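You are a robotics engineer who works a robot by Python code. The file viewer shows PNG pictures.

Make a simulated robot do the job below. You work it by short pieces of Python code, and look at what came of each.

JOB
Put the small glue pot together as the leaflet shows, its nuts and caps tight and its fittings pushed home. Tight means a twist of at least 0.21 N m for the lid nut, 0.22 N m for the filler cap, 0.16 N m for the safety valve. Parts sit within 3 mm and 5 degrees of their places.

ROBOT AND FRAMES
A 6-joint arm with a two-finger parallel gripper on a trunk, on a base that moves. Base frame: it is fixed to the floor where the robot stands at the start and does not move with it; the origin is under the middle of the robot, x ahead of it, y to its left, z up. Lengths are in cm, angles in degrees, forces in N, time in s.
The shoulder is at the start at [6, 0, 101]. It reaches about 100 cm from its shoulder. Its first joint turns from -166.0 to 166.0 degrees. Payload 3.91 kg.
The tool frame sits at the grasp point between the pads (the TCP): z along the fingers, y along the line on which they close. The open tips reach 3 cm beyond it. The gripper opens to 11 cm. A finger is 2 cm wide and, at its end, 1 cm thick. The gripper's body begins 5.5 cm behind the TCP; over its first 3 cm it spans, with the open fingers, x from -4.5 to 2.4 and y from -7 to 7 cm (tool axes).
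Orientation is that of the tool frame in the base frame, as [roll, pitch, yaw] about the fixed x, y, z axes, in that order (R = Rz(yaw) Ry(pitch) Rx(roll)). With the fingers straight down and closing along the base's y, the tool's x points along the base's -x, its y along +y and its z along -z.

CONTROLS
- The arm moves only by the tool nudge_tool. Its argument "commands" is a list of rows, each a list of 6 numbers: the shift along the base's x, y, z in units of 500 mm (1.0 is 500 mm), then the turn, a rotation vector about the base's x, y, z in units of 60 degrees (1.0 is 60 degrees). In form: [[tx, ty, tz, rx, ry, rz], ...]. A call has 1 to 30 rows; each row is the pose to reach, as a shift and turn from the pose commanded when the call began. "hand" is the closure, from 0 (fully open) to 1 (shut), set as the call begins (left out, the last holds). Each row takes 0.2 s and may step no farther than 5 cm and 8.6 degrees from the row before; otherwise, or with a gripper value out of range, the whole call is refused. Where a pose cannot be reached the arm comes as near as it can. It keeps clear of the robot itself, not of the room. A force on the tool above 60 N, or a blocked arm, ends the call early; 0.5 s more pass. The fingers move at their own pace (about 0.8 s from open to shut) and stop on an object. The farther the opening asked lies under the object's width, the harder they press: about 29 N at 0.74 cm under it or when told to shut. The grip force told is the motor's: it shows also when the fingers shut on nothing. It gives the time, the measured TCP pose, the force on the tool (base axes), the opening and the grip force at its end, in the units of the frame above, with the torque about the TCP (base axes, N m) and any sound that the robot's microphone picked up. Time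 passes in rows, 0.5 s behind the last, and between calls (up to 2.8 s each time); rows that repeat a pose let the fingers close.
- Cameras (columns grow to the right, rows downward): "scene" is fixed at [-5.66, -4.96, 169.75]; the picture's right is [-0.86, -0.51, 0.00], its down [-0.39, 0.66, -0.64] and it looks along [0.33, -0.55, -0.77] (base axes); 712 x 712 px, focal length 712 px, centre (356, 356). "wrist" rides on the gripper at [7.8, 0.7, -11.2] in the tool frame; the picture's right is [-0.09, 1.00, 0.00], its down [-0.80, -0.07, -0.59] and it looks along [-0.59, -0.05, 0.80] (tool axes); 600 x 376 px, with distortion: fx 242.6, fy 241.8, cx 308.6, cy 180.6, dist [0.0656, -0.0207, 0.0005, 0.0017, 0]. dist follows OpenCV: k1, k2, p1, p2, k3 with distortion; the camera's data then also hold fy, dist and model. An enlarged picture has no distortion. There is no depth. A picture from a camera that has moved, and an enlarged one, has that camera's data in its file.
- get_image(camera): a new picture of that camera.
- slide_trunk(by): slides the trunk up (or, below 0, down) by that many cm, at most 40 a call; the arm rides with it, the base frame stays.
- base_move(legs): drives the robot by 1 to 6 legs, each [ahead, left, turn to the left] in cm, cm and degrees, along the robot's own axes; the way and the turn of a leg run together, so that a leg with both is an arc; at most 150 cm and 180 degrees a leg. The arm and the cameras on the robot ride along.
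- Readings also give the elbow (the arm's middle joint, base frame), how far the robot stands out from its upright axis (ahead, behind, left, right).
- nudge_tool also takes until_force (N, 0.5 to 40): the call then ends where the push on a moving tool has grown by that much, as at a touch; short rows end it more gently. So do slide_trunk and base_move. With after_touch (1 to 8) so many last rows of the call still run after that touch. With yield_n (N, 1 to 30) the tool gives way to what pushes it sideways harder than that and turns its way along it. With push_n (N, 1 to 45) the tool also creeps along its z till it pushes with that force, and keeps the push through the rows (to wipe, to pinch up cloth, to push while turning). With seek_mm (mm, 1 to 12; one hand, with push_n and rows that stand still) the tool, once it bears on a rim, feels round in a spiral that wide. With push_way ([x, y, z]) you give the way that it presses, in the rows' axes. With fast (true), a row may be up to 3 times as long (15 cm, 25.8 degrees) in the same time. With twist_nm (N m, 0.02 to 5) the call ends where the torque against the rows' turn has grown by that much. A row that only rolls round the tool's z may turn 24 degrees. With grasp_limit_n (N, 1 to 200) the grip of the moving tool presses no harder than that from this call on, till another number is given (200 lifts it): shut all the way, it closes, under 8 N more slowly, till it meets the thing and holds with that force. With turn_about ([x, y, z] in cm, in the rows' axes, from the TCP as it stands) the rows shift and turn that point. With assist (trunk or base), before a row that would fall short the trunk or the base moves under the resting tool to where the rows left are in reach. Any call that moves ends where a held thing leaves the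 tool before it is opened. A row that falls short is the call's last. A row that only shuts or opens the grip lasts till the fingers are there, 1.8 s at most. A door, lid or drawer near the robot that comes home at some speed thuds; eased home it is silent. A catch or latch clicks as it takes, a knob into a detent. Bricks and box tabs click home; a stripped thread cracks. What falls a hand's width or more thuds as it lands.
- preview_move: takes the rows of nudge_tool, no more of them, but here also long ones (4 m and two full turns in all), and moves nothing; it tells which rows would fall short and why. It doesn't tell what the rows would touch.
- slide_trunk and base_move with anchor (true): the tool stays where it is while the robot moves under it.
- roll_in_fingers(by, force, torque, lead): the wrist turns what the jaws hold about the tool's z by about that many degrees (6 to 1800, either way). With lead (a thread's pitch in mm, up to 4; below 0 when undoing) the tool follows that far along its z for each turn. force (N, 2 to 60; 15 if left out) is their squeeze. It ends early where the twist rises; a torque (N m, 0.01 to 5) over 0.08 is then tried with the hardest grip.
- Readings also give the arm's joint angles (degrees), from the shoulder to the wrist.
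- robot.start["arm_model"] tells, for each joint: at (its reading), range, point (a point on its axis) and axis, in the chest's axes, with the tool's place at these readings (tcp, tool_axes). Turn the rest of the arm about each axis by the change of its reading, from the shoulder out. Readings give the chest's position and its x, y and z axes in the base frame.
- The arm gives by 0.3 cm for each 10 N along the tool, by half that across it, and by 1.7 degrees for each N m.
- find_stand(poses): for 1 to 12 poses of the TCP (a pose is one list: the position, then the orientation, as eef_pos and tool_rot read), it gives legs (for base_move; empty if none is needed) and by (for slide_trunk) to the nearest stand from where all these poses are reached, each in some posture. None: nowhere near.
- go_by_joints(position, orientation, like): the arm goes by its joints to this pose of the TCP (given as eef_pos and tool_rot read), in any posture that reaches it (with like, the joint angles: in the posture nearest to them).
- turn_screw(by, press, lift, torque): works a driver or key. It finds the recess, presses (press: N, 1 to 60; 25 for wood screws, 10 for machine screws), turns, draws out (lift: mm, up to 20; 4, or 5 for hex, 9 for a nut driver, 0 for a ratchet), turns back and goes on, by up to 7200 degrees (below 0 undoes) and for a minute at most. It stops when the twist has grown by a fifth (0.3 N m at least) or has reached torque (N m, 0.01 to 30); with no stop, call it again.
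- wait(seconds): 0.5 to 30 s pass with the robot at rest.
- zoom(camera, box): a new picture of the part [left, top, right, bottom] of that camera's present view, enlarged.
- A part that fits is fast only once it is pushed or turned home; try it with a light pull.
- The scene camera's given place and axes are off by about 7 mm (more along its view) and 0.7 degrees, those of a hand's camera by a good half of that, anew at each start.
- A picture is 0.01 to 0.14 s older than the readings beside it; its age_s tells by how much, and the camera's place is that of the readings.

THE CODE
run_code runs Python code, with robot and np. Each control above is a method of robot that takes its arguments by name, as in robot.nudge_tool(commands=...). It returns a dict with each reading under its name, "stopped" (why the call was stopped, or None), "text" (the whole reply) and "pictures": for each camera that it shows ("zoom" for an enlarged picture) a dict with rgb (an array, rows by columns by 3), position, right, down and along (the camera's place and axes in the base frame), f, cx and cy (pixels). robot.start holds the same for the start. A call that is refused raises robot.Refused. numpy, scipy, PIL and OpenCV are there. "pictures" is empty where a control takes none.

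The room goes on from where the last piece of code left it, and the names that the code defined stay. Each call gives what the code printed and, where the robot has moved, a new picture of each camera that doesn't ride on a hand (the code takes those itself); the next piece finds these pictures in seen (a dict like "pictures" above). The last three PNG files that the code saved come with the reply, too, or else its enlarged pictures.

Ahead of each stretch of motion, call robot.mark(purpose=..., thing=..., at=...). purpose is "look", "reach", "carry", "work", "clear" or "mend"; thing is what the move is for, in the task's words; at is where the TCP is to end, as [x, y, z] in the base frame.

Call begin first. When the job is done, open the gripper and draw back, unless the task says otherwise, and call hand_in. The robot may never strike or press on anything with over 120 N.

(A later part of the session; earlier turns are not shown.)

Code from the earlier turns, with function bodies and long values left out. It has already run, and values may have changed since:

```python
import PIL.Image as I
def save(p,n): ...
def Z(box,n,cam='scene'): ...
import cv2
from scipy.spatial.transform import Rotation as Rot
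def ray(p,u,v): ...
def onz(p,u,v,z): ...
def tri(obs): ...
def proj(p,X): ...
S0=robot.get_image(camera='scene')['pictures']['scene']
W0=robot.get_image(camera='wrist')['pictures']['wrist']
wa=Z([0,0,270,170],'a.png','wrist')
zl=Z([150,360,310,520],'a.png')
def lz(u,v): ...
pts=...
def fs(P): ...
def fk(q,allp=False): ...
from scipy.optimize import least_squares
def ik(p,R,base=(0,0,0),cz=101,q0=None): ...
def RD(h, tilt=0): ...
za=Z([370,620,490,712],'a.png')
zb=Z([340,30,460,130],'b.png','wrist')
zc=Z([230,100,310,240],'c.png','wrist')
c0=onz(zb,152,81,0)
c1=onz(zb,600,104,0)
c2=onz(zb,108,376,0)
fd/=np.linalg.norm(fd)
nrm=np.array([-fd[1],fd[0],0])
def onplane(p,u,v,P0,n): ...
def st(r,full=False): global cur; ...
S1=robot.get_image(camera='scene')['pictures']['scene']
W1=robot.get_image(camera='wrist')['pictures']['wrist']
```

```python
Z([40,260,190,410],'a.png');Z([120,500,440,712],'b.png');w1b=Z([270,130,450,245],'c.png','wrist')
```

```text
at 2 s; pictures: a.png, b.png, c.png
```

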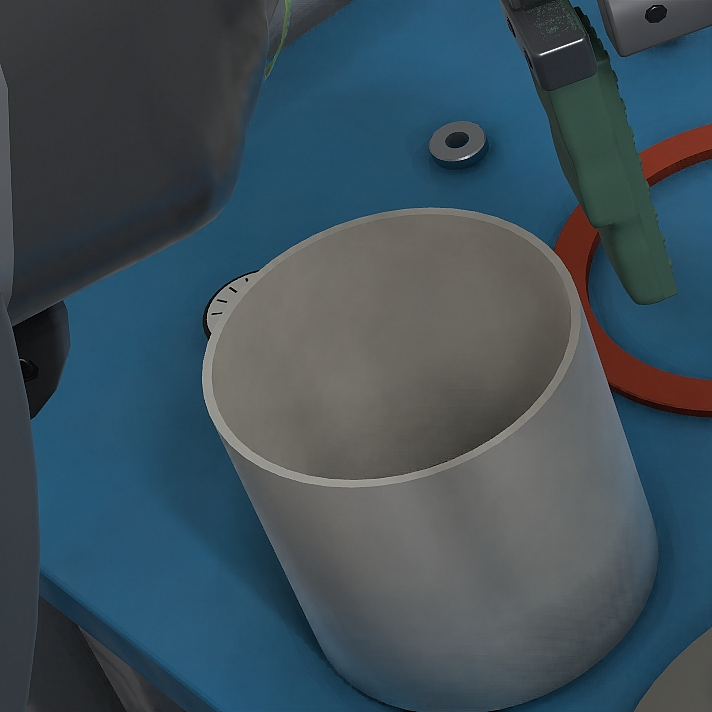

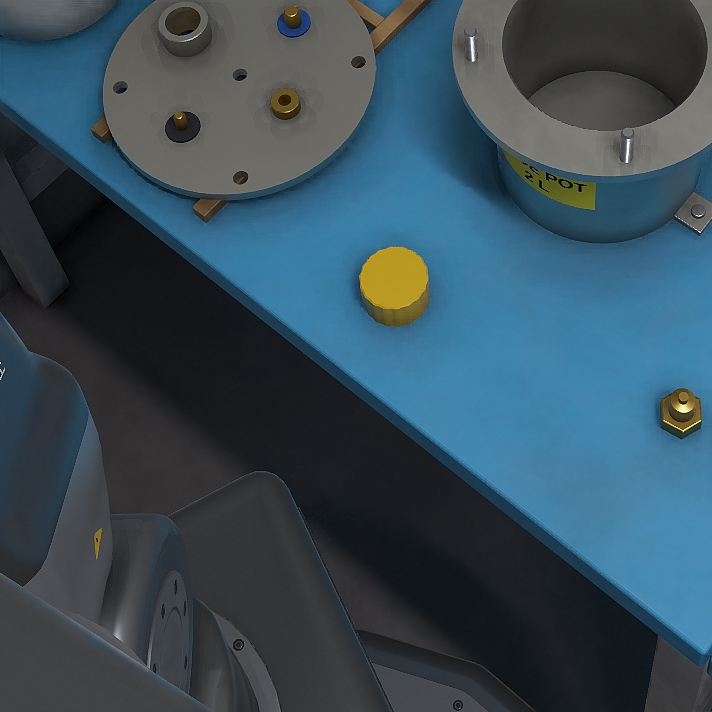

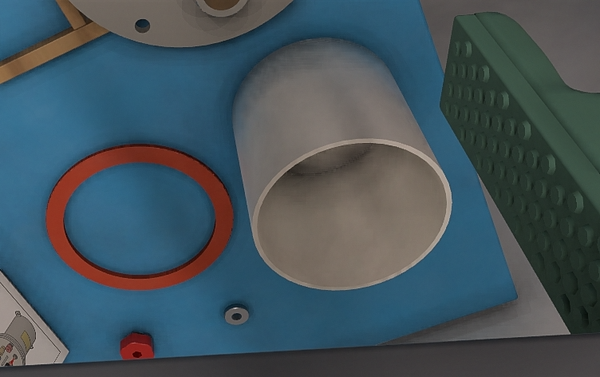

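```python
w1l=Z([240,35,400,155],'a.png','wrist');w1p=Z([90,0,260,105],'b.png','wrist');w1h=Z([0,0,200,150],'c.png','wrist')
```

```text
at 2 s; pictures: a.png, b.png, c.png
```

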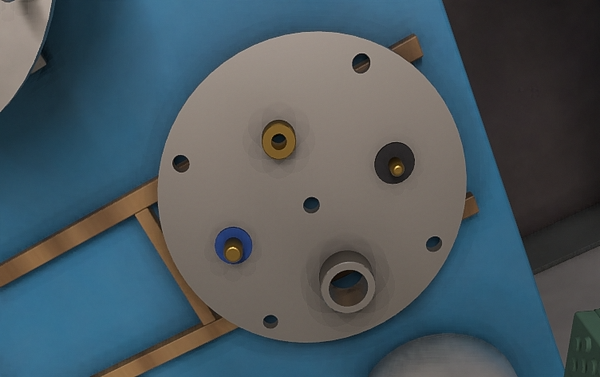

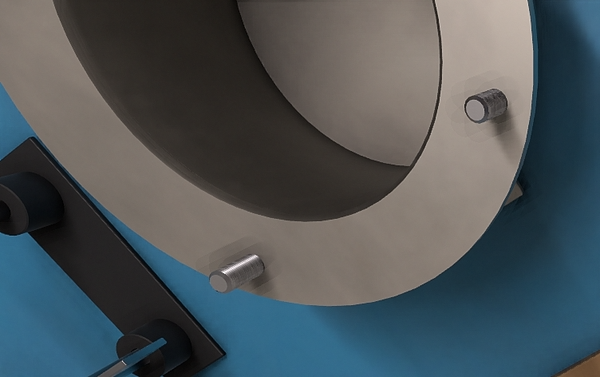

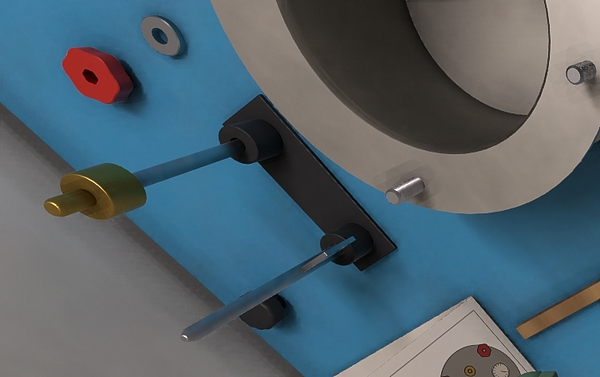

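```python
OBS=[]  # (name, pic, u, v, sigma_px)
def cam(p): return 'w' if abs(p['position'][2]-169.75)>1e-6 else 's'
def vid(p): return tuple(np.round(np.r_[p['position'],p['along']],3))
def add(p,d,s=1.0):
    q={k:v for k,v in p.items() if k!='rgb'}
    for n,(u,v) in d.items(): OBS.append((n,q,u,v,s))
CAL={'s':np.zeros(6),'w':np.zeros(6)};VE={}
def corr(p,c=None,e=None):
    if p.get('corr'): return p
    c=CAL[cam(p)] if c is None else c
    if e is None: e=VE.get(vid(p),np.zeros(6))
    R=np.stack([p['right'],p['down'],p['along']],1);U,_,Vt=np.linalg.svd(R);R=U@Vt
    R2=R@Rot.from_rotvec(np.radians(c[3:]+e[3:])).as_matrix()
    q=dict(p);q['position']=np.array(p['position'])+R@(c[:3]+e[:3]);q['right'],q['down'],q['along']=R2.T;q['corr']=True
    return q
add(zl,dict(lc=(346,291),lh_pm=(345,104),lh_mm=(583,266),lh_pp=(107,317),lh_mp=(348,497),lboss=(436,342),lblue=(449,163),lblack=(225,373),lneck=(232,183)))
add(wa,dict(lc=(424,234),lh_mm=(335,160),lh_mp=(480,167),lh_pm=(375,292),lh_pp=(500,298),lboss=(406,185),lblue=(353,237),lblack=(482,244),lneck=(429,297)))
add(w1l,dict(lc=(311,205),lh_mm=(181,163),lh_mp=(361,62),lh_pm=(270,321),lh_pp=(434,244),lboss=(279,141),lblue=(232,254),lblack=(397,169),lneck=(348,287)))
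zr=Z([400,260,630,490],'a.png');zp=Z([310,340,475,505],'b.png');zn=Z([40,260,190,410],'c.png')
add(zr,dict(washC=(347,429),washB=(246,479),nutB=(407,354),stirtop=(127,73),diptop=(257,154),nutC=(475,573),strainer=(608,421)))
add(w1h,dict(washB=(161,36),nutB=(90,76),stirtop=(184,337),diptop=(51,208)),1.5)
add(zn,dict(washA=(457,140)));add(w1b,dict(washA=(236,316),nutA=(137,354)))
add(S0,dict(nutA=(176.3,258.8)),0.5)
for n in set(o[0] for o in OBS):
    ob=[(o[1],o[2],o[3]) for o in OBS if o[0]==n]
    if len(ob)>1: print(n,tri(ob))
```

```text
lh_mm (array([ 37.29, -53.1 ,  77.95]), [0.6978641763913567, 0.15780738395662958, 0.630274636043072])
lboss (array([ 39.33, -47.28,  79.35]), [0.8040440522525927, 0.25578076880037576, 0.6322373260510779])
lneck (array([ 48.76, -48.39,  80.73]), [0.8489564420067903, 0.2927025603930547, 0.5648871546003575])
washA (array([ 71.48, -60.73,  83.41]), [0.4533635374968885, 0.45336353749687286])
lc (array([ 43.83, -47.89,  78.3 ]), [0.8300922587410491, 0.2519890988831453, 0.6100815215121045])
lblue (array([ 43.23, -53.54,  79.5 ]), [0.7298647795950503, 0.18260747159167437, 0.596521218643584])
lh_pp (array([ 50.1 , -42.64,  79.02]), [0.9588280190311429, 0.3828304564552774, 0.583050809396295])
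lblack (array([ 44.41, -42.31,  80.17]), [0.9116757306083912, 0.38627240125563583, 0.5488178551838089])
nutB (array([  6.46, -81.43,  78.1 ]), [0.36951527724807426, 0.3695152772481093])
diptop (array([ 15.11, -76.63,  93.37]), [0.1764513358032003, 0.17645133580322744])
nutA (array([ 64.76, -65.38,  89.77]), [0.28442841888168935, 0.28442841888168824])
lh_mp (array([ 38.66, -41.17,  78.53]), [0.8740784741702297, 0.28493478055086136, 0.6063436347510333])
stirtop (array([ 22.7 , -78.  ,  93.85]), [0.13635648401761016, 0.1363564840176153])
washB (array([ 10.1 , -70.24,  81.24]), [1.8833437171317757, 1.8833437171317526])
lh_pm (array([ 48.89, -54.54,  78.27]), [0.8000046789776765, 0.2563640340935302, 0.5990310363803752])
at 2 s; pictures: a.png, b.png, c.png
```

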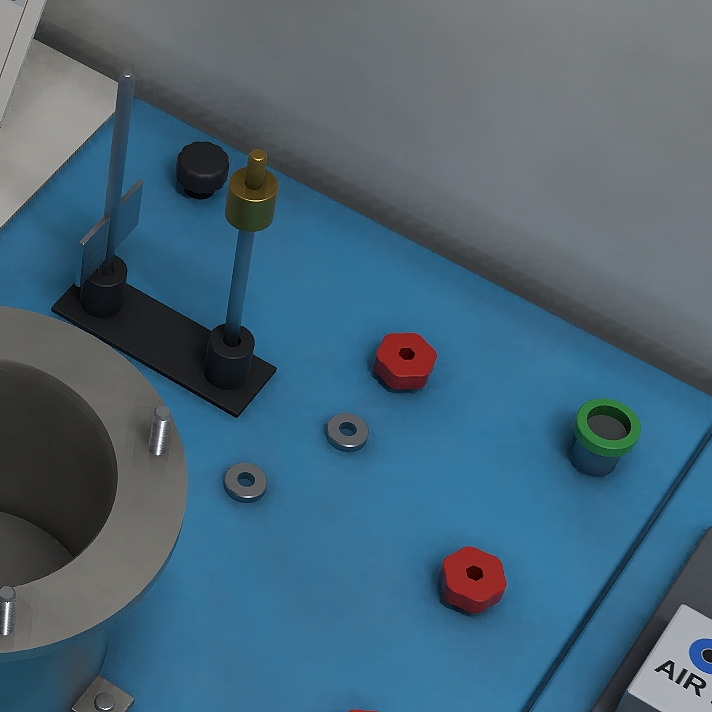

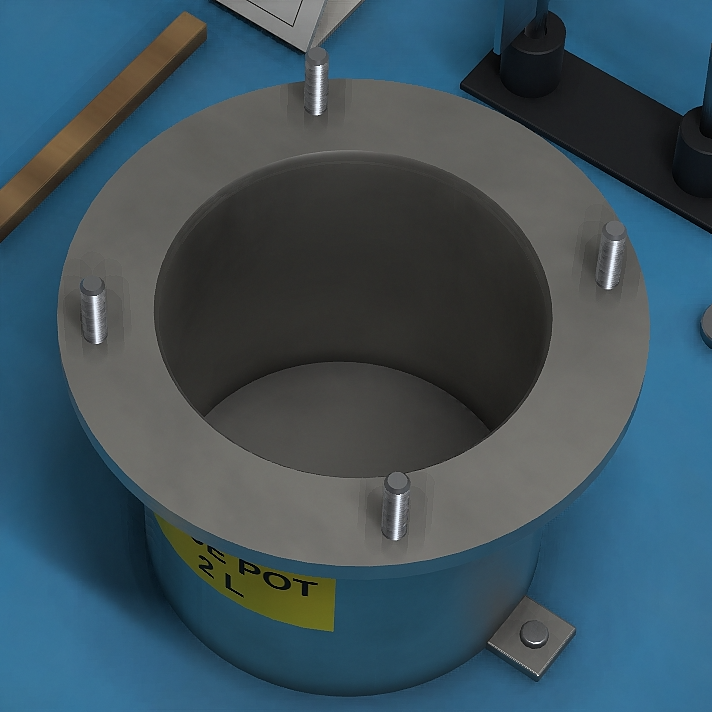

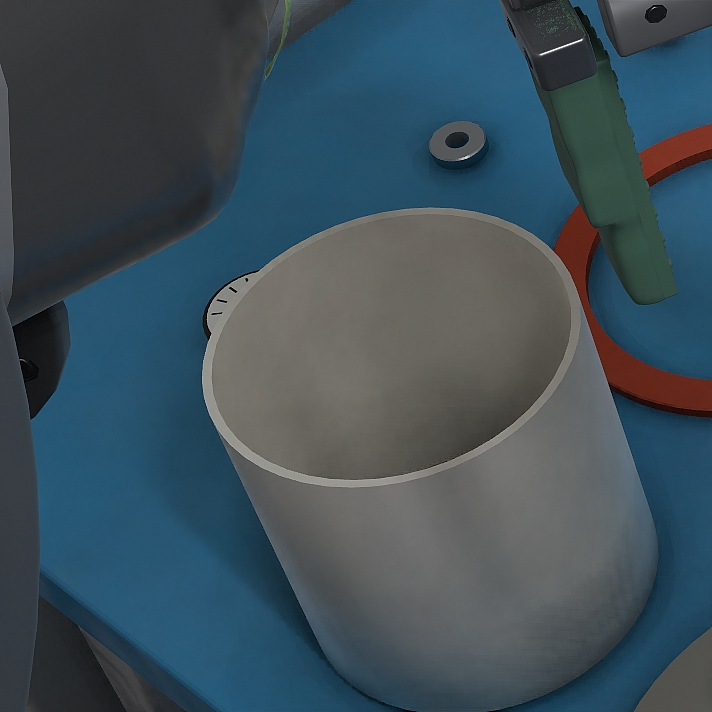

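```python
OBS=[(('washC',)+o[1:]) if (o[0]=='washB' and cam(o[1])=='w') else o for o in OBS]
add(zp,dict(s_pm=(316,54),s_pp=(92,286),s_mm=(614,229),s_mp=(397,481)))
add(w1p,dict(s_pp=(475,109),s_pm=(218,283)))
PT={}
ZPRI={}   # name -> (z, sigma) priors
LEVEL=[['lc','lh_mm','lh_mp','lh_pm','lh_pp'],['s_pm','s_pp','s_mm','s_mp'],['washA','washB','washC'],['nutA','nutB','nutC']]
def ba(verbose=True,sp=0.03,sa=0.06):
    cnt={}
    for o in OBS: cnt.setdefault(o[0],set()).add(vid(o[1]))
    lev=set(sum(LEVEL,[]))
    names=[n for n in cnt if len(cnt[n])>1 or n in lev or n in ZPRI]
    obs=[o for o in OBS if o[0] in names]
    views=sorted(set(vid(o[1]) for o in obs if cam(o[1])=='w'))
    X0=[]
    for n in names:
        ob=[(corr(o[1]),o[2],o[3]) for o in obs if o[0]==n]
        X0.append(PT[n] if n in PT else (tri(ob)[0] if len(cnt[n])>1 else onz(*ob[0],80)))
    groups={}
    for o in obs: groups.setdefault(id(o[1]),[]).append(o)
    G=[(g[0][1],[names.index(o[0]) for o in g],np.array([[o[2],o[3]] for o in g]),np.array([o[4] for o in g])) for g in groups.values()]
    nv=len(views)
    def f(x,rep=False):
        cs,cw=x[:6],x[6:12];E=x[12:12+6*nv].reshape(-1,6);X=x[12+6*nv:].reshape(-1,3);R=[]
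        for p,ii,uv,s in G:
            q=corr(p,cs,np.zeros(6)) if cam(p)=='s' else corr(p,cw,E[views.index(vid(p))])
            d=(proj(q,X[ii])-uv);R.append((d/s[:,None]).ravel())
            if rep:
                for i,dd,ss in zip(ii,d,s):
                    if np.abs(dd).max()>2.5*ss: print('  resid',names[i],cam(p),np.round(p['position']),dd)
        R+=[cs/np.array([.5,.5,.9,.5,.5,.5]),cw/np.array([.3,.3,.5,.3,.3,.3]),(E/np.array([sp]*3+[sa]*3)).ravel()]
        for L in LEVEL:
            z=X[[names.index(n) for n in L if n in names],2];R.append((z-z.mean())/0.02)
        for n,(z,s) in ZPRI.items():
            if n in names: R.append([(X[names.index(n),2]-z)/s])
        return np.concatenate(R)
    x0=np.r_[CAL['s'],CAL['w'],np.concatenate([VE.get(v,np.zeros(6)) for v in views]),np.ravel(X0)]
    s=least_squares(f,x0,loss='soft_l1',f_scale=2.0);x=s.x
    CAL['s'],CAL['w']=x[:6],x[6:12]
    for i,v in enumerate(views): VE[v]=x[12+6*i:18+6*i]
    sd=np.sqrt(np.diag(np.linalg.inv(s.jac.T@s.jac)))
    for i,n in enumerate(names): PT[n]=x[12+6*nv+3*i:][:3]
    print('cal s',CAL['s'],sd[:6],'\ncal w',CAL['w'],sd[6:12],'rms',np.sqrt(np.mean(s.fun**2)))
    f(x,True)
    if verbose:
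        for i,n in enumerate(names):
            if verbose is True or n in verbose: print(n,PT[n],sd[12+6*nv+3*i:][:3])
ba()
```

```text
cal s [-0.2  -0.44 -0.18 -0.19 -0.47  0.56] [0.35 0.36 0.57 0.2  0.22 0.23] 
cal w [-0.09 -0.12  0.14 -0.06 -0.01 -0.17] [0.22 0.26 0.48 0.21 0.21 0.22] rms 0.32216087566989365
lc [ 43.8  -47.4   79.39] [0.53 0.31 0.84]
lh_pm [ 48.76 -53.91  79.39] [0.59 0.38 0.84]
lh_mm [ 37.29 -52.36  79.39] [0.46 0.34 0.84]
lh_pp [ 50.29 -42.43  79.39] [0.61 0.3  0.84]
lh_mp [ 38.79 -40.88  79.39] [0.47 0.25 0.84]
lboss [ 39.38 -46.79  80.4 ] [0.48 0.3  0.84]
lblue [ 43.08 -52.78  80.96] [0.53 0.36 0.85]
lblack [ 44.49 -42.03  80.88] [0.54 0.28 0.83]
lneck [ 48.76 -48.    81.56] [0.59 0.34 0.84]
washC [  8.26 -74.91  78.07] [0.27 0.55 0.9 ]
washB [ 11.47 -69.45  78.07] [0.27 0.49 0.9 ]
nutB [  7.24 -79.98  79.4 ] [0.28 0.61 0.89]
stirtop [ 23.02 -76.24  95.31] [0.34 0.58 0.71]
diptop [ 15.67 -75.22  94.5 ] [0.29 0.55 0.72]
nutC [ -0.6  -68.99  79.4 ] [0.25 0.48 0.89]
washA [ 77.2  -63.6   78.07] [1.   0.58 0.9 ]
nutA [ 74.98 -72.7   79.4 ] [0.99 0.68 0.89]
s_pm [ 24.84 -61.99  93.02] [0.32 0.41 0.71]
s_pp [ 26.33 -50.42  93.01] [0.32 0.3  0.71]
s_mm [ 13.35 -60.41  93.02] [0.24 0.38 0.71]
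s_mp [ 14.87 -48.92  93.02] [0.23 0.27 0.71]
at 2 s; pictures: none, as the robot has not moved
```

```python
ZT=77.6
Sc=corr(S0)
P0={k:onz(Sc,u,v,ZT+h) for k,(u,v,h) in pts.items()}
P0['gauge']=onz(Sc,98,327,ZT+3.5)
for k,v in P0.items(): print(k,v)
Rb=Rot.from_euler('z',30.2,degrees=True).as_matrix();b0=np.array([16.15,-5.9,0])
def zb_(u,v): return 120+u*320/712,446+v*320/712
zt=Z([150,560,400,712],'a.png')
for uv in [(230,604),(243,604),(250,612),(294,712),(196,626)]:
    print('plate',uv,[Rb@(onz(Sc,*uv,z)-b0) for z in (66,70,74)])
for uv in [(281,676),(335,689),(358,712)]:
    print('base',uv,[Rb@(onz(Sc,*uv,z)-b0) for z in (15,25,35)])
for base in [(16.15,-5.9,-30.2),(20,-10,-35),(22,-13,-35),(22,-12,-50)]:
    sh=np.array(base[:2])+6*np.array([np.cos(np.radians(base[2])),np.sin(np.radians(base[2]))])
    print(base,{k:round(float(np.linalg.norm(P0[k][:2]-sh)),1) for k in ['nutA','washA','gauge','knob','strainer','nutB','cap','valve','lid','potbase']})
```

```text
potbase [ 19.21 -55.39  77.6 ]
liner [ 62.8  -48.92  77.6 ]
gasket [ 63.39 -64.43  77.6 ]
lid [ 43.72 -47.15  79.6 ]
nutA [ 74.72 -72.51  79.1 ]
washA [ 77.58 -63.78  77.6 ]
washB [ 11.59 -69.69  77.6 ]
washC [  8.31 -75.18  77.6 ]
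nutB [  7.3  -80.05  79.1 ]
nutC [ -0.58 -69.01  79.1 ]
nutD [  0.56 -58.14  79.1 ]
strainer [ -3.45 -80.39  77.6 ]
knob [ 22.29 -86.98  79.6 ]
stir [ 23.18 -76.69  77.6 ]
dip [ 15.18 -75.66  77.6 ]
cap [ 26.   -39.83  79.6 ]
reg [  2.36 -51.56  77.6 ]
valve [  6.71 -41.71  77.6 ]
tabcorner [ 88.74 -56.5   77.6 ]
edge [ -1.06 -30.16  77.6 ]
back [ -8.25 -86.36  77.6 ]
leafL [ 72.82 -79.03  77.6 ]
leafR [ 31.22 -73.84  77.6 ]
back2 [ 83.67 -96.27  77.6 ]
gauge [ 74.07 -51.64  81.1 ]
plate (230, 604) [array([ 24.55, -11.67,  66.  ]), array([ 22.87, -11.61,  70.  ]), array([ 21.2 , -11.55,  74.  ])]
plate (243, 604) [array([ 23.6 , -13.34,  66.  ]), array([ 21.96, -13.22,  70.  ]), array([ 20.32, -13.09,  74.  ])]
plate (250, 612) [array([ 22.  , -13.76,  66.  ]), array([ 20.42, -13.62,  70.  ]), array([ 18.85, -13.48,  74.  ])]
plate (294, 712) [array([  6.71, -13.46,  66.  ]), array([  5.72, -13.33,  70.  ]), array([  4.73, -13.2 ,  74.  ])]
plate (196, 626) [array([24.  , -6.11, 66.  ]), array([22.35, -6.27, 70.  ]), array([20.69, -6.42, 74.  ])]
base (281, 676) [array([ 26.78, -15.77,  15.  ]), array([ 23.82, -15.41,  25.  ]), array([ 20.87, -15.04,  35.  ])]
base (335, 689) [array([ 19.07, -24.3 ,  15.  ]), array([ 16.62, -23.39,  25.  ]), array([ 14.16, -22.47,  35.  ])]
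base (358, 712) [array([ 13.01, -26.28,  15.  ]), array([ 10.95, -25.23,  25.  ]), array([  8.88, -24.19,  35.  ])]
(16.15, -5.9, -30.2) {'nutA': 83.0, 'washA': 78.6, 'gauge': 67.9, 'knob': 78.1, 'strainer': 75.7, 'nutB': 72.5, 'cap': 31.3, 'valve': 35.9, 'lid': 44.3, 'potbase': 46.5}
(20, -10, -35) {'nutA': 77.3, 'washA': 72.9, 'gauge': 62.3, 'knob': 73.6, 'strainer': 72.7, 'nutB': 68.9, 'cap': 26.4, 'valve': 33.6, 'lid': 38.6, 'potbase': 42.3}
(22, -13, -35) {'nutA': 73.7, 'washA': 69.3, 'gauge': 58.8, 'knob': 70.7, 'strainer': 70.8, 'nutB': 66.6, 'cap': 23.4, 'valve': 32.4, 'lid': 35.0, 'potbase': 39.7}
(22, -12, -50) {'nutA': 74.3, 'washA': 70.0, 'gauge': 59.6, 'knob': 70.5, 'strainer': 70.2, 'nutB': 66.1, 'cap': 23.2, 'valve': 31.6, 'lid': 35.4, 'potbase': 39.4}
at 2 s; pictures: a.png
```

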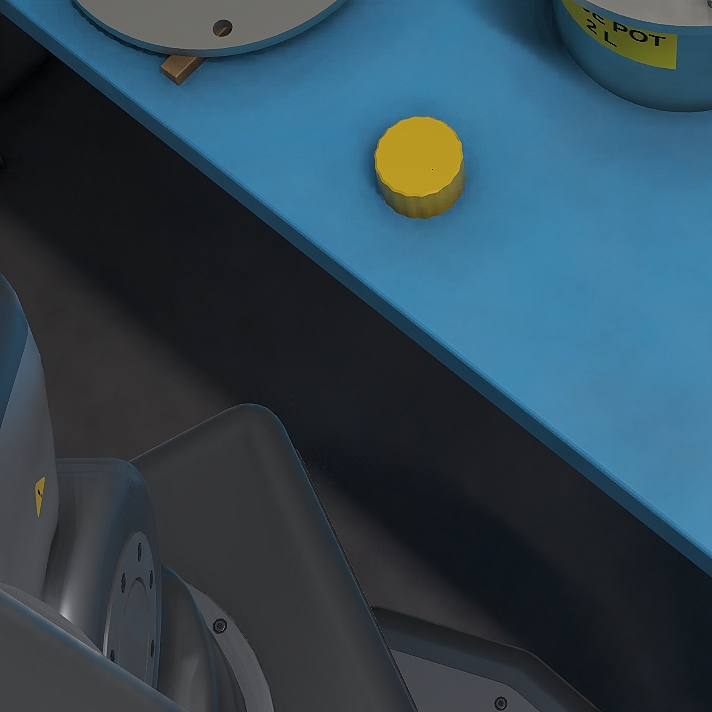

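```python
robot.mark(purpose='reach',thing='stand at the bench, liner',at=[44.7,-48.3,115.5])
r=st(robot.base_move(legs=[[7.1,-2.0,5.0]]),True)
def pics():
    return robot.get_image(camera='scene')['pictures']['scene'],robot.get_image(camera='wrist')['pictures']['wrist']
S2,W2=pics();save(W2,'a.png')
```

```text
time: 3.4
eef_pos: [44.48, -48.53, 115.59]
tool_rot: [180.0, 0.0, 154.8]
ft_force: [0.0, -0.4, 0.0]
moment: [0.02, -0.04, -0.01]
gripper_width: 11.0
grasp_force: 0.1
joint angles: [28.4, 10.5, 0.0, 84.5, 0.0, 85.1, -28.4]
elbow: [28.94, -15.71, 144.51]
trunk travel left (down, up): [-42.5, 11.5]
robot x, y, heading: [22.04, -11.17, -25.3]
stands out: [44.3, 28.0, 28.0, 31.0]
chest position: [21.53, -11.06, 101.03]
chest axes: [[0.9048, -0.4259, -0.0005], [0.4259, 0.9048, 0.0006], [0.0001, -0.0007, 1.0]]
at 3 s; pictures: scene, a.png
```

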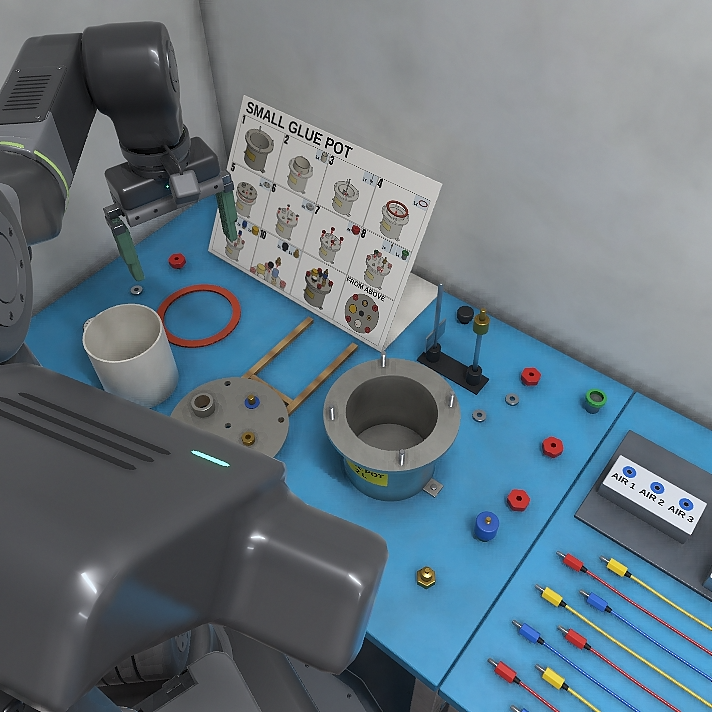

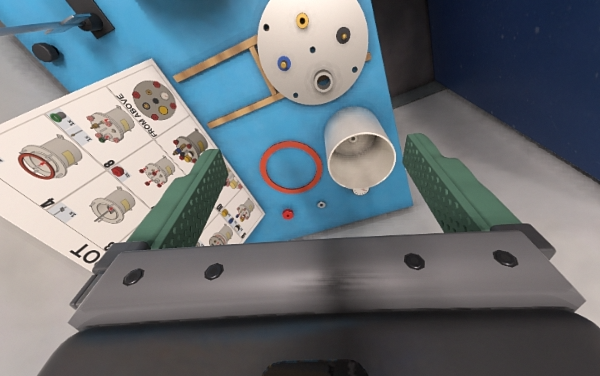

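```python
w2a=Z([250,100,420,225],'a.png','wrist');w2l=Z([230,0,400,110],'b.png','wrist');w2k=Z([0,0,230,140],'c.png','wrist')
```

```text
at 3 s; pictures: a.png, b.png, c.png
```

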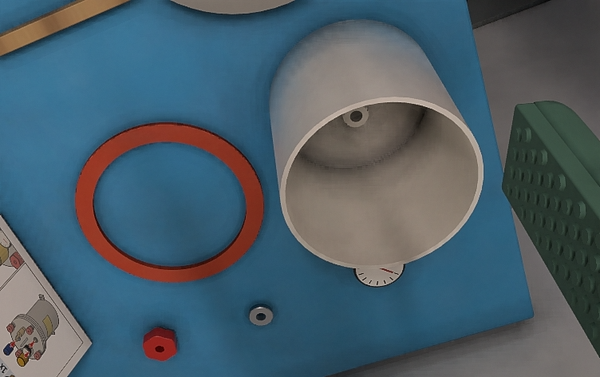

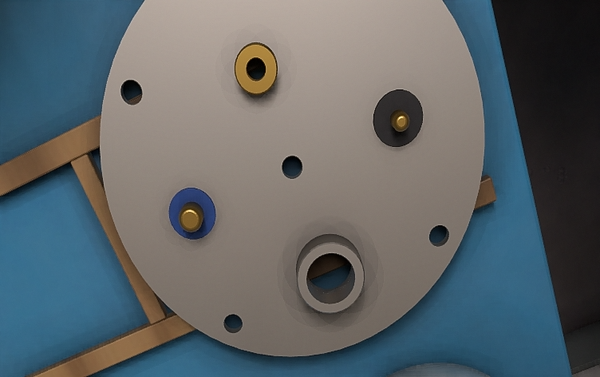

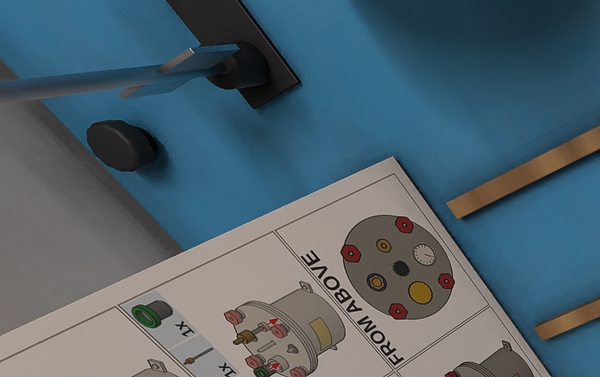

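```python
add(w2l,dict(lc=(292,167),lh_mm=(131.5,92),lh_pm=(233,323),lh_pp=(439,235.5),lboss=(255.5,69),lblue=(190,219.5),lblack=(400.5,123),lneck=(330.5,283)))
add(w2a,dict(washA=(261,316),nutA=(159,349)))
ba(['lc','washA','nutA','s_pp','stirtop'])
from scipy.ndimage import map_coordinates,gaussian_filter
def circ(c,r,a): return np.stack([c[0]+r*np.cos(a),c[1]+r*np.sin(a),np.full(len(a),c[2])],1)
def edges(p,c,r,win=6,n=90,arc=None,sign=0,ch=None,thr=1.5):
    q=corr(p);a=np.radians(np.linspace(*(arc or (0,360)),n,endpoint=False))
    uv=proj(q,circ(c,r,a));tg=proj(q,circ(c,r,a+1e-3))-uv;nn=np.stack([tg[:,1],-tg[:,0]],1);nn/=np.linalg.norm(nn,axis=1)[:,None]
    out=proj(q,circ(c,r*1.01,a))-uv;nn*=np.sign((nn*out).sum(1))[:,None]
    if '_g' not in p: p['_g']=gaussian_filter(p['rgb'].astype(float),(0.8,0.8,0))
    im=p['_g'];H,W=im.shape[:2];t=np.arange(-win,win+.01,.25);E=[]
    for i in range(n):
        s=uv[i]+t[:,None]*nn[i]
        if s[:,0].min()<1 or s[:,1].min()<1 or s[:,0].max()>W-2 or s[:,1].max()>H-2: continue
        v=np.stack([map_coordinates(im[...,k],[s[:,1]-.5,s[:,0]-.5],order=1) for k in range(3)],1)
        g=np.gradient(v,.25,axis=0)
        g=np.linalg.norm(g,axis=1)/1.7 if sign==0 else sign*(g@np.array(ch if ch is not None else [1/3]*3))
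        g=np.convolve(g,np.ones(5)/5,'same');j=g.argmax()
        if g[j]>thr and 1<j<len(t)-2: E.append(s[j])
    return np.array(E).reshape(-1,2)
def onzs(q,E,z):
    x=(E[:,0]-q['cx'])/q['f'];y=(E[:,1]-q['cy'])/q['f']
    d=x[:,None]*q['right']+y[:,None]*q['down']+q['along'];o=q['position']
    return o+d*((z-o[2])/d[:,2])[:,None]
def fitc(views,c,r,fixz=False,fixr=False,wins=(8,4,2.5),show=None):
    # views: list of (pic, kwargs)
    x=np.r_[c,r].astype(float);x0=x.copy()
    for w in wins:
        Es=[edges(p,x[:3],x[3],w,**k) for p,k in views]
        def f(y):
            R=[]
            for (p,k),E in zip(views,Es):
                if len(E)==0: continue
                q=corr(p);X=onzs(q,E,y[2]);sc=q['f']/np.linalg.norm(y[:3]-q['position'])
                R.append((np.linalg.norm(X[:,:2]-y[:2],axis=1)-y[3])*sc)
            R.append([(y[2]-x0[2])*(1e3 if fixz else .01),(y[3]-x0[3])*(1e3 if fixr else .01)])
            return np.concatenate(R)
        s=least_squares(f,x,loss='cauchy',f_scale=.7);x=s.x
    print('circle',np.round(x,3).tolist(),'n',[len(E) for E in Es],'med',round(float(np.median(np.abs(s.fun))),2))
    if show:
        ims=[]
        for (p,k),E in zip(views,Es):
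            im=p['rgb'].copy()
            for e in E: cv2.circle(im,(int(e[0]),int(e[1])),1,(255,255,0),-1)
            for e in proj(corr(p),circ(x[:3],x[3],np.linspace(0,6.283,60))):
                if np.abs(e).max()<2000: cv2.circle(im,(int(e[0]),int(e[1])),1,(255,0,255),-1)
            ims.append(im)
        mont(ims,show)
    return x
def mont(ims,n):
    ims=[i['rgb'] if isinstance(i,dict) else i for i in ims]
    H=max(i.shape[0] for i in ims)
    I.fromarray(np.hstack([np.pad(i,((0,H-i.shape[0]),(0,0),(0,0))) for i in ims])).save(n)
def guess(p,uvs,z):
    X=np.array([onz(corr(p),u,v,z) for u,v in uvs]);A=np.c_[2*X[:,:2],np.ones(len(X))];s=np.linalg.lstsq(A,(X[:,:2]**2).sum(1),rcond=None)[0]
    return np.array([s[0],s[1],z]),np.sqrt(s[2]+s[0]**2+s[1]**2)
for z in (87,89,91): print(guess(w2a,[(280,195),(385,97),(483,175),(370,266)],z),guess(zn,[(203,375),(430,207),(581,305),(350,487)],z),guess(w1b,[(252,220),(370,139),(452,200),(335,290)],z))
```

```text
cal s [-0.22 -0.35 -0.98 -0.21 -0.58  0.52] [0.33 0.35 0.47 0.19 0.2  0.2 ] 
cal w [ 0.05  0.1   1.   -0.1   0.09 -0.17] [0.21 0.25 0.53 0.2  0.19 0.2 ] rms 0.44832440070902946
lc [ 44.94 -47.83  77.57] [0.36 0.24 0.72]
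stirtop [ 23.62 -77.37  93.97] [0.28 0.4  0.7 ]
washA [ 79.19 -64.37  76.27] [0.67 0.43 0.78]
nutA [ 76.96 -73.77  77.61] [0.66 0.49 0.79]
s_pp [ 26.99 -50.93  91.61] [0.25 0.22 0.67]
(array([ 64.57, -48.53,  87.  ]), np.float64(6.254970356976347)) (array([ 64.97, -49.32,  87.  ]), np.float64(6.197017000540197)) (array([ 65.13, -48.74,  87.  ]), np.float64(6.336330428444226))
(array([ 63.22, -48.34,  89.  ]), np.float64(5.933607028059664)) (array([ 63.28, -48.25,  89.  ]), np.float64(6.048980594116988)) (array([ 63.33, -48.35,  89.  ]), np.float64(6.01091439967669))
(array([ 61.87, -48.15,  91.  ]), np.float64(5.612243699141678)) (array([ 61.59, -47.18,  91.  ]), np.float64(5.900944187694638)) (array([ 61.52, -47.95,  91.  ]), np.float64(5.685498370908625))
at 3 s; pictures: none, as the robot has not moved
```

```python
import inspect
VS={vid(W0):8,vid(W1):8}
src=open('/dev/null').read()
def ba(verbose=True,sp=0.03,sa=0.06):
    cnt={}
    for o in OBS: cnt.setdefault(o[0],set()).add(vid(o[1]))
    lev=set(sum(LEVEL,[]))
    names=[n for n in cnt if len(cnt[n])>1 or n in lev or n in ZPRI]
    obs=[o for o in OBS if o[0] in names]
    views=sorted(set(vid(o[1]) for o in obs if cam(o[1])=='w'))
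    X0=[]
    for n in names:
        ob=[(corr(o[1]),o[2],o[3]) for o in obs if o[0]==n]
        X0.append(PT[n] if n in PT else (tri(ob)[0] if len(cnt[n])>1 else onz(*ob[0],80)))
    groups={}
    for o in obs: groups.setdefault(id(o[1]),[]).append(o)
    G=[(g[0][1],[names.index(o[0]) for o in g],np.array([[o[2],o[3]] for o in g]),np.array([o[4] for o in g]),(views.index(vid(g[0][1])) if cam(g[0][1])=='w' else -1)) for g in groups.values()]
    nv=len(views);SG=np.array([[sp*VS.get(v,1)]*3+[sa*min(2,VS.get(v,1))]*3 for v in views])
    LI=[[names.index(n) for n in L if n in names] for L in LEVEL]
    def f(x,rep=False):
        cs,cw=x[:6],x[6:12];E=x[12:12+6*nv].reshape(-1,6);X=x[12+6*nv:].reshape(-1,3);R=[]
        for p,ii,uv,s,vi in G:
            q=corr(p,cs,np.zeros(6)) if vi<0 else corr(p,cw,E[vi])
            d=(proj(q,X[ii])-uv);R.append((d/s[:,None]).ravel())
            if rep:
                for i,dd,ss in zip(ii,d,s):
                    if np.abs(dd).max()>2.5*ss: print('  resid',names[i],cam(p),np.round(p['position']),dd)
        R+=[cs/np.array([.5,.5,.9,.5,.5,.5]),cw/np.array([.3,.3,.5,.3,.3,.3]),(E/SG).ravel()]
        for L in LI:
            if len(L)>1: z=X[L,2];R.append((z-z.mean())/0.02)
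        for n,(z,s) in ZPRI.items():
            if n in names: R.append([(X[names.index(n),2]-z)/s])
        return np.concatenate(R)
    x0=np.r_[CAL['s'],CAL['w'],np.concatenate([VE.get(v,np.zeros(6)) for v in views]),np.ravel(X0)]
    s=least_squares(f,x0,loss='soft_l1',f_scale=2.0,max_nfev=25);x=s.x
    CAL['s'],CAL['w']=x[:6],x[6:12]
    for i,v in enumerate(views): VE[v]=x[12+6*i:18+6*i]
    sd=np.sqrt(np.diag(np.linalg.inv(s.jac.T@s.jac)))
    for i,n in enumerate(names): PT[n]=x[12+6*nv+3*i:][:3]
    print('cal s',CAL['s'],sd[:6],'\ncal w',CAL['w'],sd[6:12],'rms',np.sqrt(np.mean(s.fun**2)))
    f(x,True)
    if verbose:
        for i,n in enumerate(names):
            if verbose is True or n in verbose: print(n,PT[n],sd[12+6*nv+3*i:][:3])
ba(['lc','washA','nutA','s_pp','stirtop']);print(VE)
c,r=guess(w2a,[(280,195),(385,97),(483,175),(370,266)],89)
Lo=fitc([(w2a,dict(sign=-1)),(zn,dict(sign=-1)),(w1b,dict(sign=-1))],c,r,show='a.png')
Li=fitc([(w2a,dict(sign=1)),(zn,dict(sign=1))],Lo[:3],Lo[3]-.22,fixz=True,wins=(3,2))
zf=PT['s_pp'][2]-2.9
c,r=guess(zp,[(155,310),(350,150),(552,320),(355,478)],zf)
Pi=fitc([(zp,{}),(w1p,{})],c,r,show='b.png',wins=(12,6,3))
c,r=guess(zp,[(58,310),(350,78),(650,320),(355,566)],Pi[2])
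Po=fitc([(zp,{}),(w1p,{})],c,r,wins=(6,3))
```

```text
cal s [-0.18 -0.44 -0.77 -0.21 -0.48  0.52] [0.36 0.38 0.69 0.21 0.23 0.24] 
cal w [-0.07 -0.11  0.33 -0.04  0.01 -0.18] [0.26 0.27 0.5  0.22 0.22 0.24] rms 0.40515538234306875
lc [ 44.29 -47.67  78.48] [0.45 0.34 0.77]
stirtop [ 23.22 -76.91  94.67] [0.36 0.53 0.68]
washA [ 78.12 -64.04  77.19] [0.82 0.51 0.83]
nutA [ 75.91 -73.33  78.51] [0.81 0.58 0.83]
s_pp [ 26.57 -50.73  92.33] [0.34 0.32 0.67]
{(np.float64(28.8), np.float64(-23.5), np.float64(126.79), np.float64(0.592), np.float64(-0.053), np.float64(-0.804)): array([ 0.07,  0.07,  0.1 , -0.02,  0.04, -0.03]), (np.float64(29.35), np.float64(-40.65), np.float64(126.69), np.float64(0.487), np.float64(-0.341), np.float64(-0.804)): array([-0.01,  0.13,  0.17, -0.02, -0.02,  0.01]), (np.float64(37.73), np.float64(-44.59), np.float64(126.67), np.float64(0.514), np.float64(-0.297), np.float64(-0.805)): array([-0.  , -0.  , -0.  ,  0.01, -0.  , -0.  ])}
circle [62.757, -48.25, 89.403, 6.002] n [89, 88, 90] med 0.26
circle [62.751, -48.251, 89.403, 5.697] n [90, 90] med 0.2
circle [20.0, -55.881, 89.459, 6.41] n [90, 47] med 0.21
circle [20.005, -55.888, 89.471, 9.528] n [90, 43] med 0.24
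at 3 s; pictures: a.png, b.png
```

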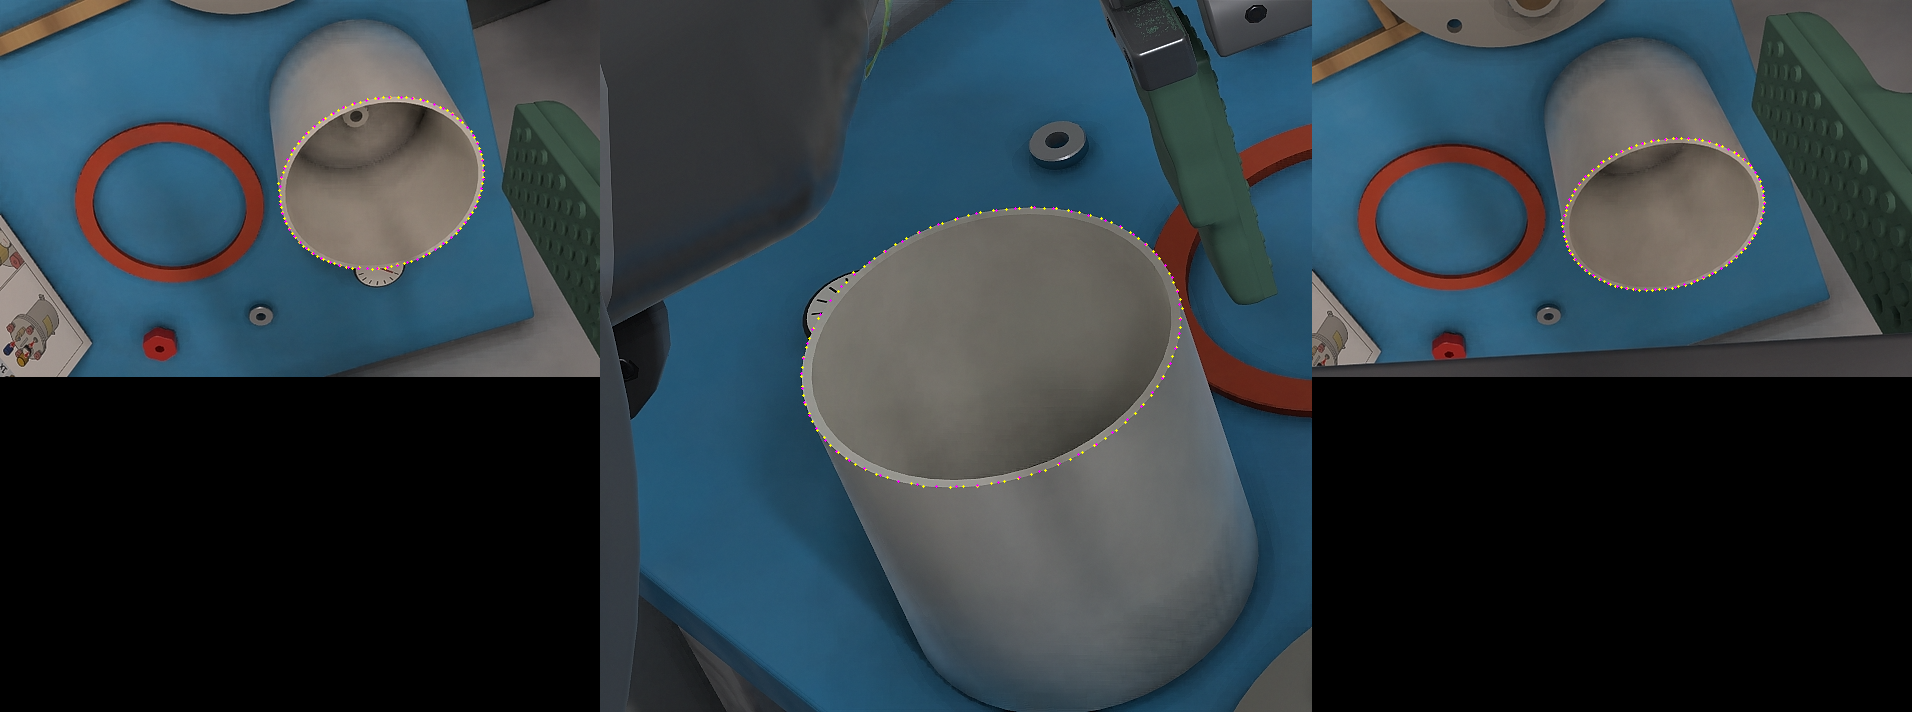

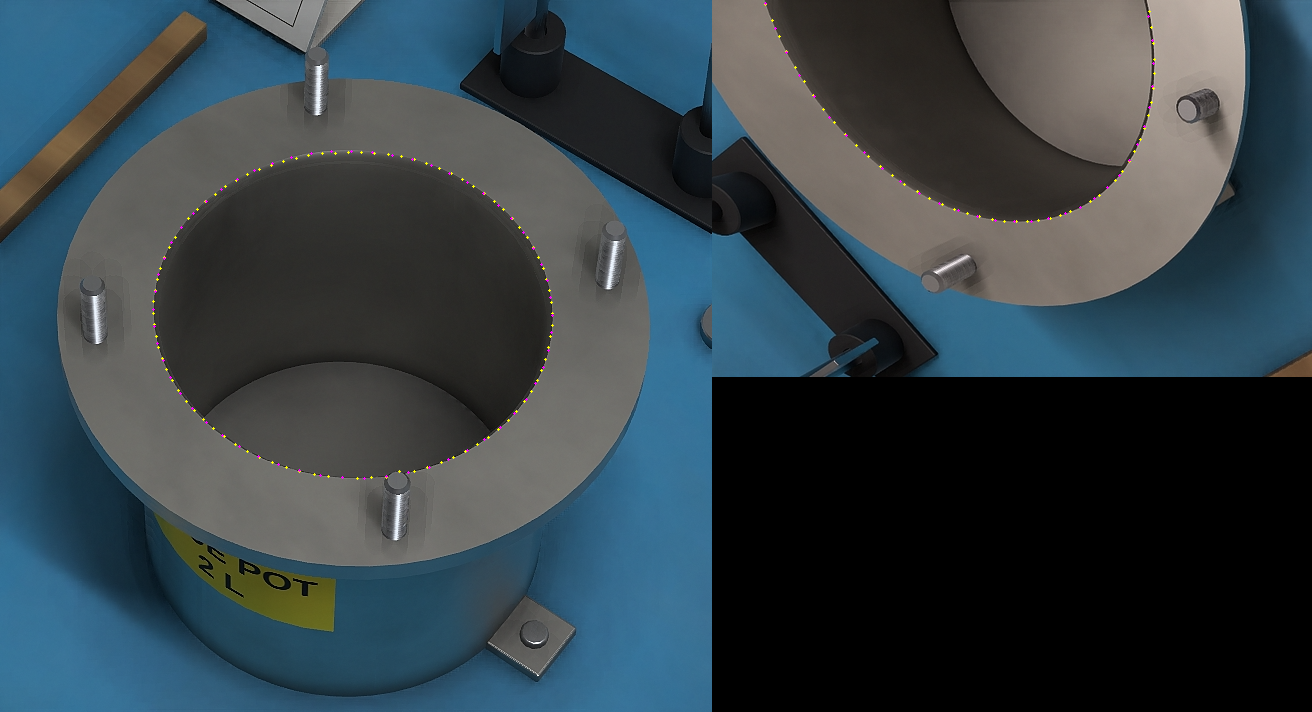

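```python
from scipy.spatial.transform import Slerp
def pose(r=None):
    r=r or cur
    return np.array(r['eef_pos'],float),Rot.from_euler('xyz',r['tool_rot'],degrees=True).as_matrix()
def H(w): return float(np.clip(1-w/11,0,1))
def plan(wps,v=4.4,av=8.0,blend=5.0,ease=True,start=None):
    p0,R0=start or pose();P=[p0];RR=[R0]
    for w in wps:
        if isinstance(w,tuple): P.append(np.array(w[0],float));RR.append(w[1])
        else: P.append(np.array(w,float));RR.append(RR[-1])
    n=len(P);RV=Rot.from_matrix(np.array(RR));sl=Slerp(np.arange(n),RV);P=np.array(P)
    L=np.linalg.norm(np.diff(P,axis=0),axis=1)+1e-6
    s=np.linspace(0,n-1,(n-1)*200+1);X=np.stack([np.interp(s,np.arange(n),P[:,k]) for k in range(3)],1)
    for i in range(1,n-1):
        b=blend[i-1] if hasattr(blend,'__len__') else blend
        a0=min(b/L[i-1],.5);a1=min(b/L[i],.5)
        if b<=0: continue
        m=(s>i-a0)&(s<i+a1);t=np.interp(s[m],[i-a0,i,i+a1],[0,.5,1])[:,None]
        A=P[i]+(P[i-1]-P[i])*a0;B=P[i]+(P[i+1]-P[i])*a1
        X[m]=(1-t)**2*A+2*t*(1-t)*P[i]+t*t*B
    Q=sl(s);da=np.degrees((Q[1:]*Q[:-1].inv()).magnitude());dp=np.linalg.norm(np.diff(X,axis=0),axis=1)
    m=np.r_[0,np.cumsum(np.maximum(dp/v,da/av)+1e-9)];T=m[-1]
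    N=max(1,int(np.ceil(T)))
    if ease and T>0.5:
        while True:
            w=np.minimum(1,np.minimum((np.arange(N)+1)/2.5,(N-np.arange(N))/3.2))
            if w.sum()>=T: break
            N+=1
    else: w=np.ones(N)
    u=np.cumsum(w)/w.sum()*T;ss=np.interp(u,m,s)
    Xs=np.stack([np.interp(ss,s,X[:,k]) for k in range(3)],1);Qs=sl(np.clip(ss,0,n-1))
    return Xs,Qs,p0,R0
def rows(Xs,Qs,p0,R0): return np.c_[(Xs-p0)/50,np.degrees((Qs*Rot.from_matrix(R0).inv()).as_rotvec())/60].tolist()
def go(wps,w=None,v=4.4,av=8.0,blend=5.0,ease=True,hold=0,pre=0,check=True,**k):
    Xs,Qs,p0,R0=plan(wps,v,av,blend,ease);rw=[[0.]*6]*pre+rows(Xs,Qs,p0,R0);rw+=[rw[-1]]*hold
    assert len(rw)<=30,len(rw)
    if check and len(rw)>4:
        t=robot.preview_move(commands=rw)['text']
        if 'short' in t.lower() and 'no row' not in t.lower() and 'none' not in t.lower(): print('PREVIEW',t)
    if w is not None: k['hand']=H(w)
    return st(robot.nudge_tool(commands=rw,**k))
def grip(w,n=1,**k): return st(robot.nudge_tool(commands=[[0]*6]*n,hand=H(w),**k))
tgt=[62.76,-48.25,99]
print(robot.preview_move(commands=rows(*plan([([56,-48.3,110],RD(-32)),(tgt,RD(-40))]))))
robot.mark(purpose='reach',thing='liner',at=[62.76,-48.25,90.4])
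go([([59,-48.3,109],RD(-35)),(tgt,RD(-40))],w=7.5,check=False)
print(cur['joint angles'])
S3,W3=pics();save(W3,'a.png')
```

```text
{'stopped': None, 'text': 'every row is in reach', 'every row is in reach': '', 'pictures': {}}
t 6.0 pos [62.87, -47.88, 98.93] rot [179.9, -0.2, 140.0] F [0.1, -0.3, 0.2] M [-0.01, 0.01, 0.0] w 7.5 g 0.0 stop None
[11.1, 32.7, 0.0, 83.4, 0.1, 63.9, 3.6]
at 6 s; pictures: scene, a.png
```

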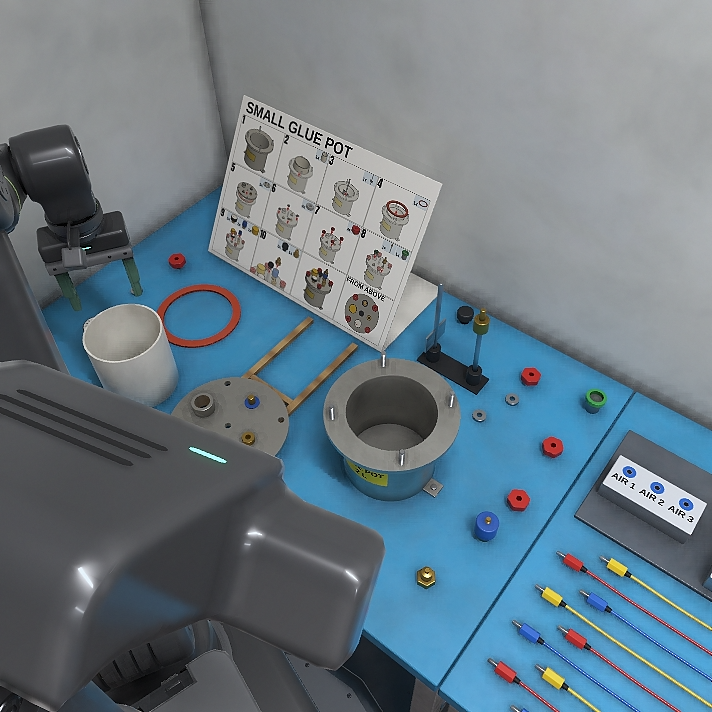

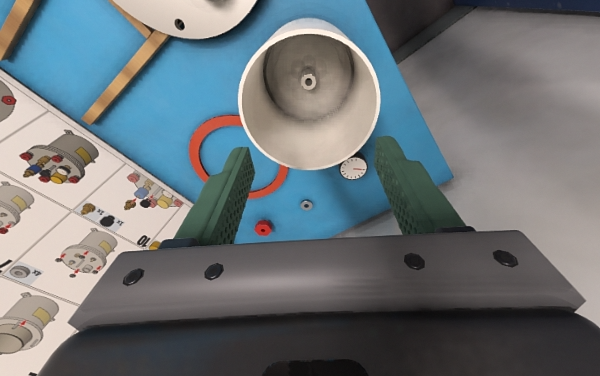

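```python
w3a=Z([180,10,440,175],'a.png','wrist');w3b=Z([240,140,400,240],'b.png','wrist');w3c=Z([60,0,260,130],'c.png','wrist')
print(cur['text'])
```

```text
time: 6.0
eef_pos: [62.87, -47.88, 98.93]
tool_rot: [179.9, -0.2, 140.0]
ft_force: [0.1, -0.3, 0.2]
moment: [-0.01, 0.01, 0.0]
gripper_width: 7.5
grasp_force: 0.0
joint angles: [11.1, 32.7, 0.0, 83.4, 0.1, 63.9, 3.6]
elbow: [42.28, -24.64, 139.89]
joints allow a turn about the tool's z of: [160.0, -170.0]
trunk travel left (down, up): [-42.5, 11.5]
robot x, y, heading: [22.05, -11.18, -25.3]
stands out: [59.2, 28.0, 28.0, 28.0]
chest position: [21.57, -11.18, 101.07]
chest axes: [[0.9048, -0.4259, -0.001], [0.4259, 0.9048, 0.0004], [0.0007, -0.0008, 1.0]]
at 6 s; pictures: a.png, b.png, c.png
```

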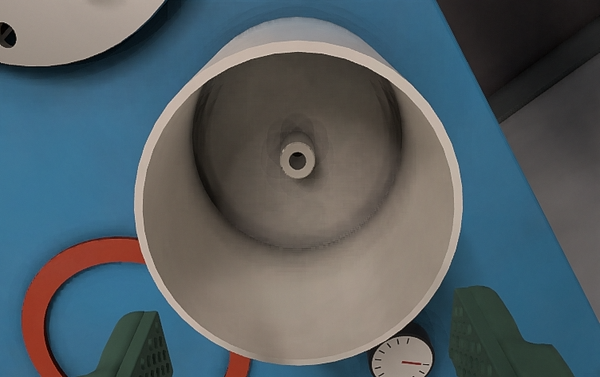

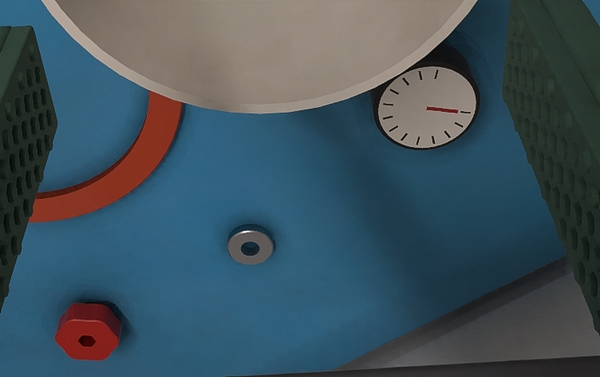

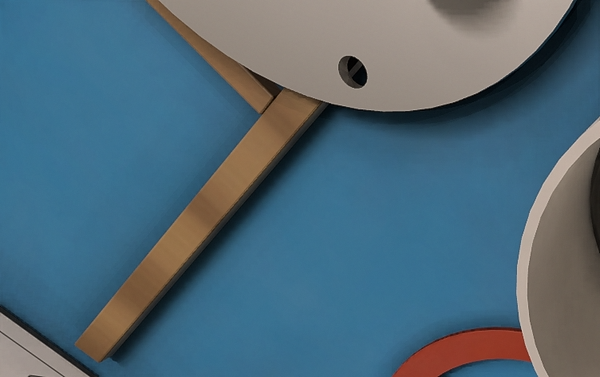

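```python
fl=Z([195,135,295,198],'a.png','wrist');fr=Z([345,125,445,188],'b.png','wrist');fs3=Z([40,230,160,350],'c.png')
p,R=pose();print(R.T@(W3['position']-p),(R.T@np.stack([W3['right'],W3['down'],W3['along']],1)).T.round(4).tolist())
```

```text
[  7.74   0.38 -11.15] [[-0.0887, 0.9961, 0.0001], [-0.7998, -0.0711, -0.5961], [-0.5936, -0.053, 0.8029]]
at 6 s; pictures: a.png, b.png, c.png
```

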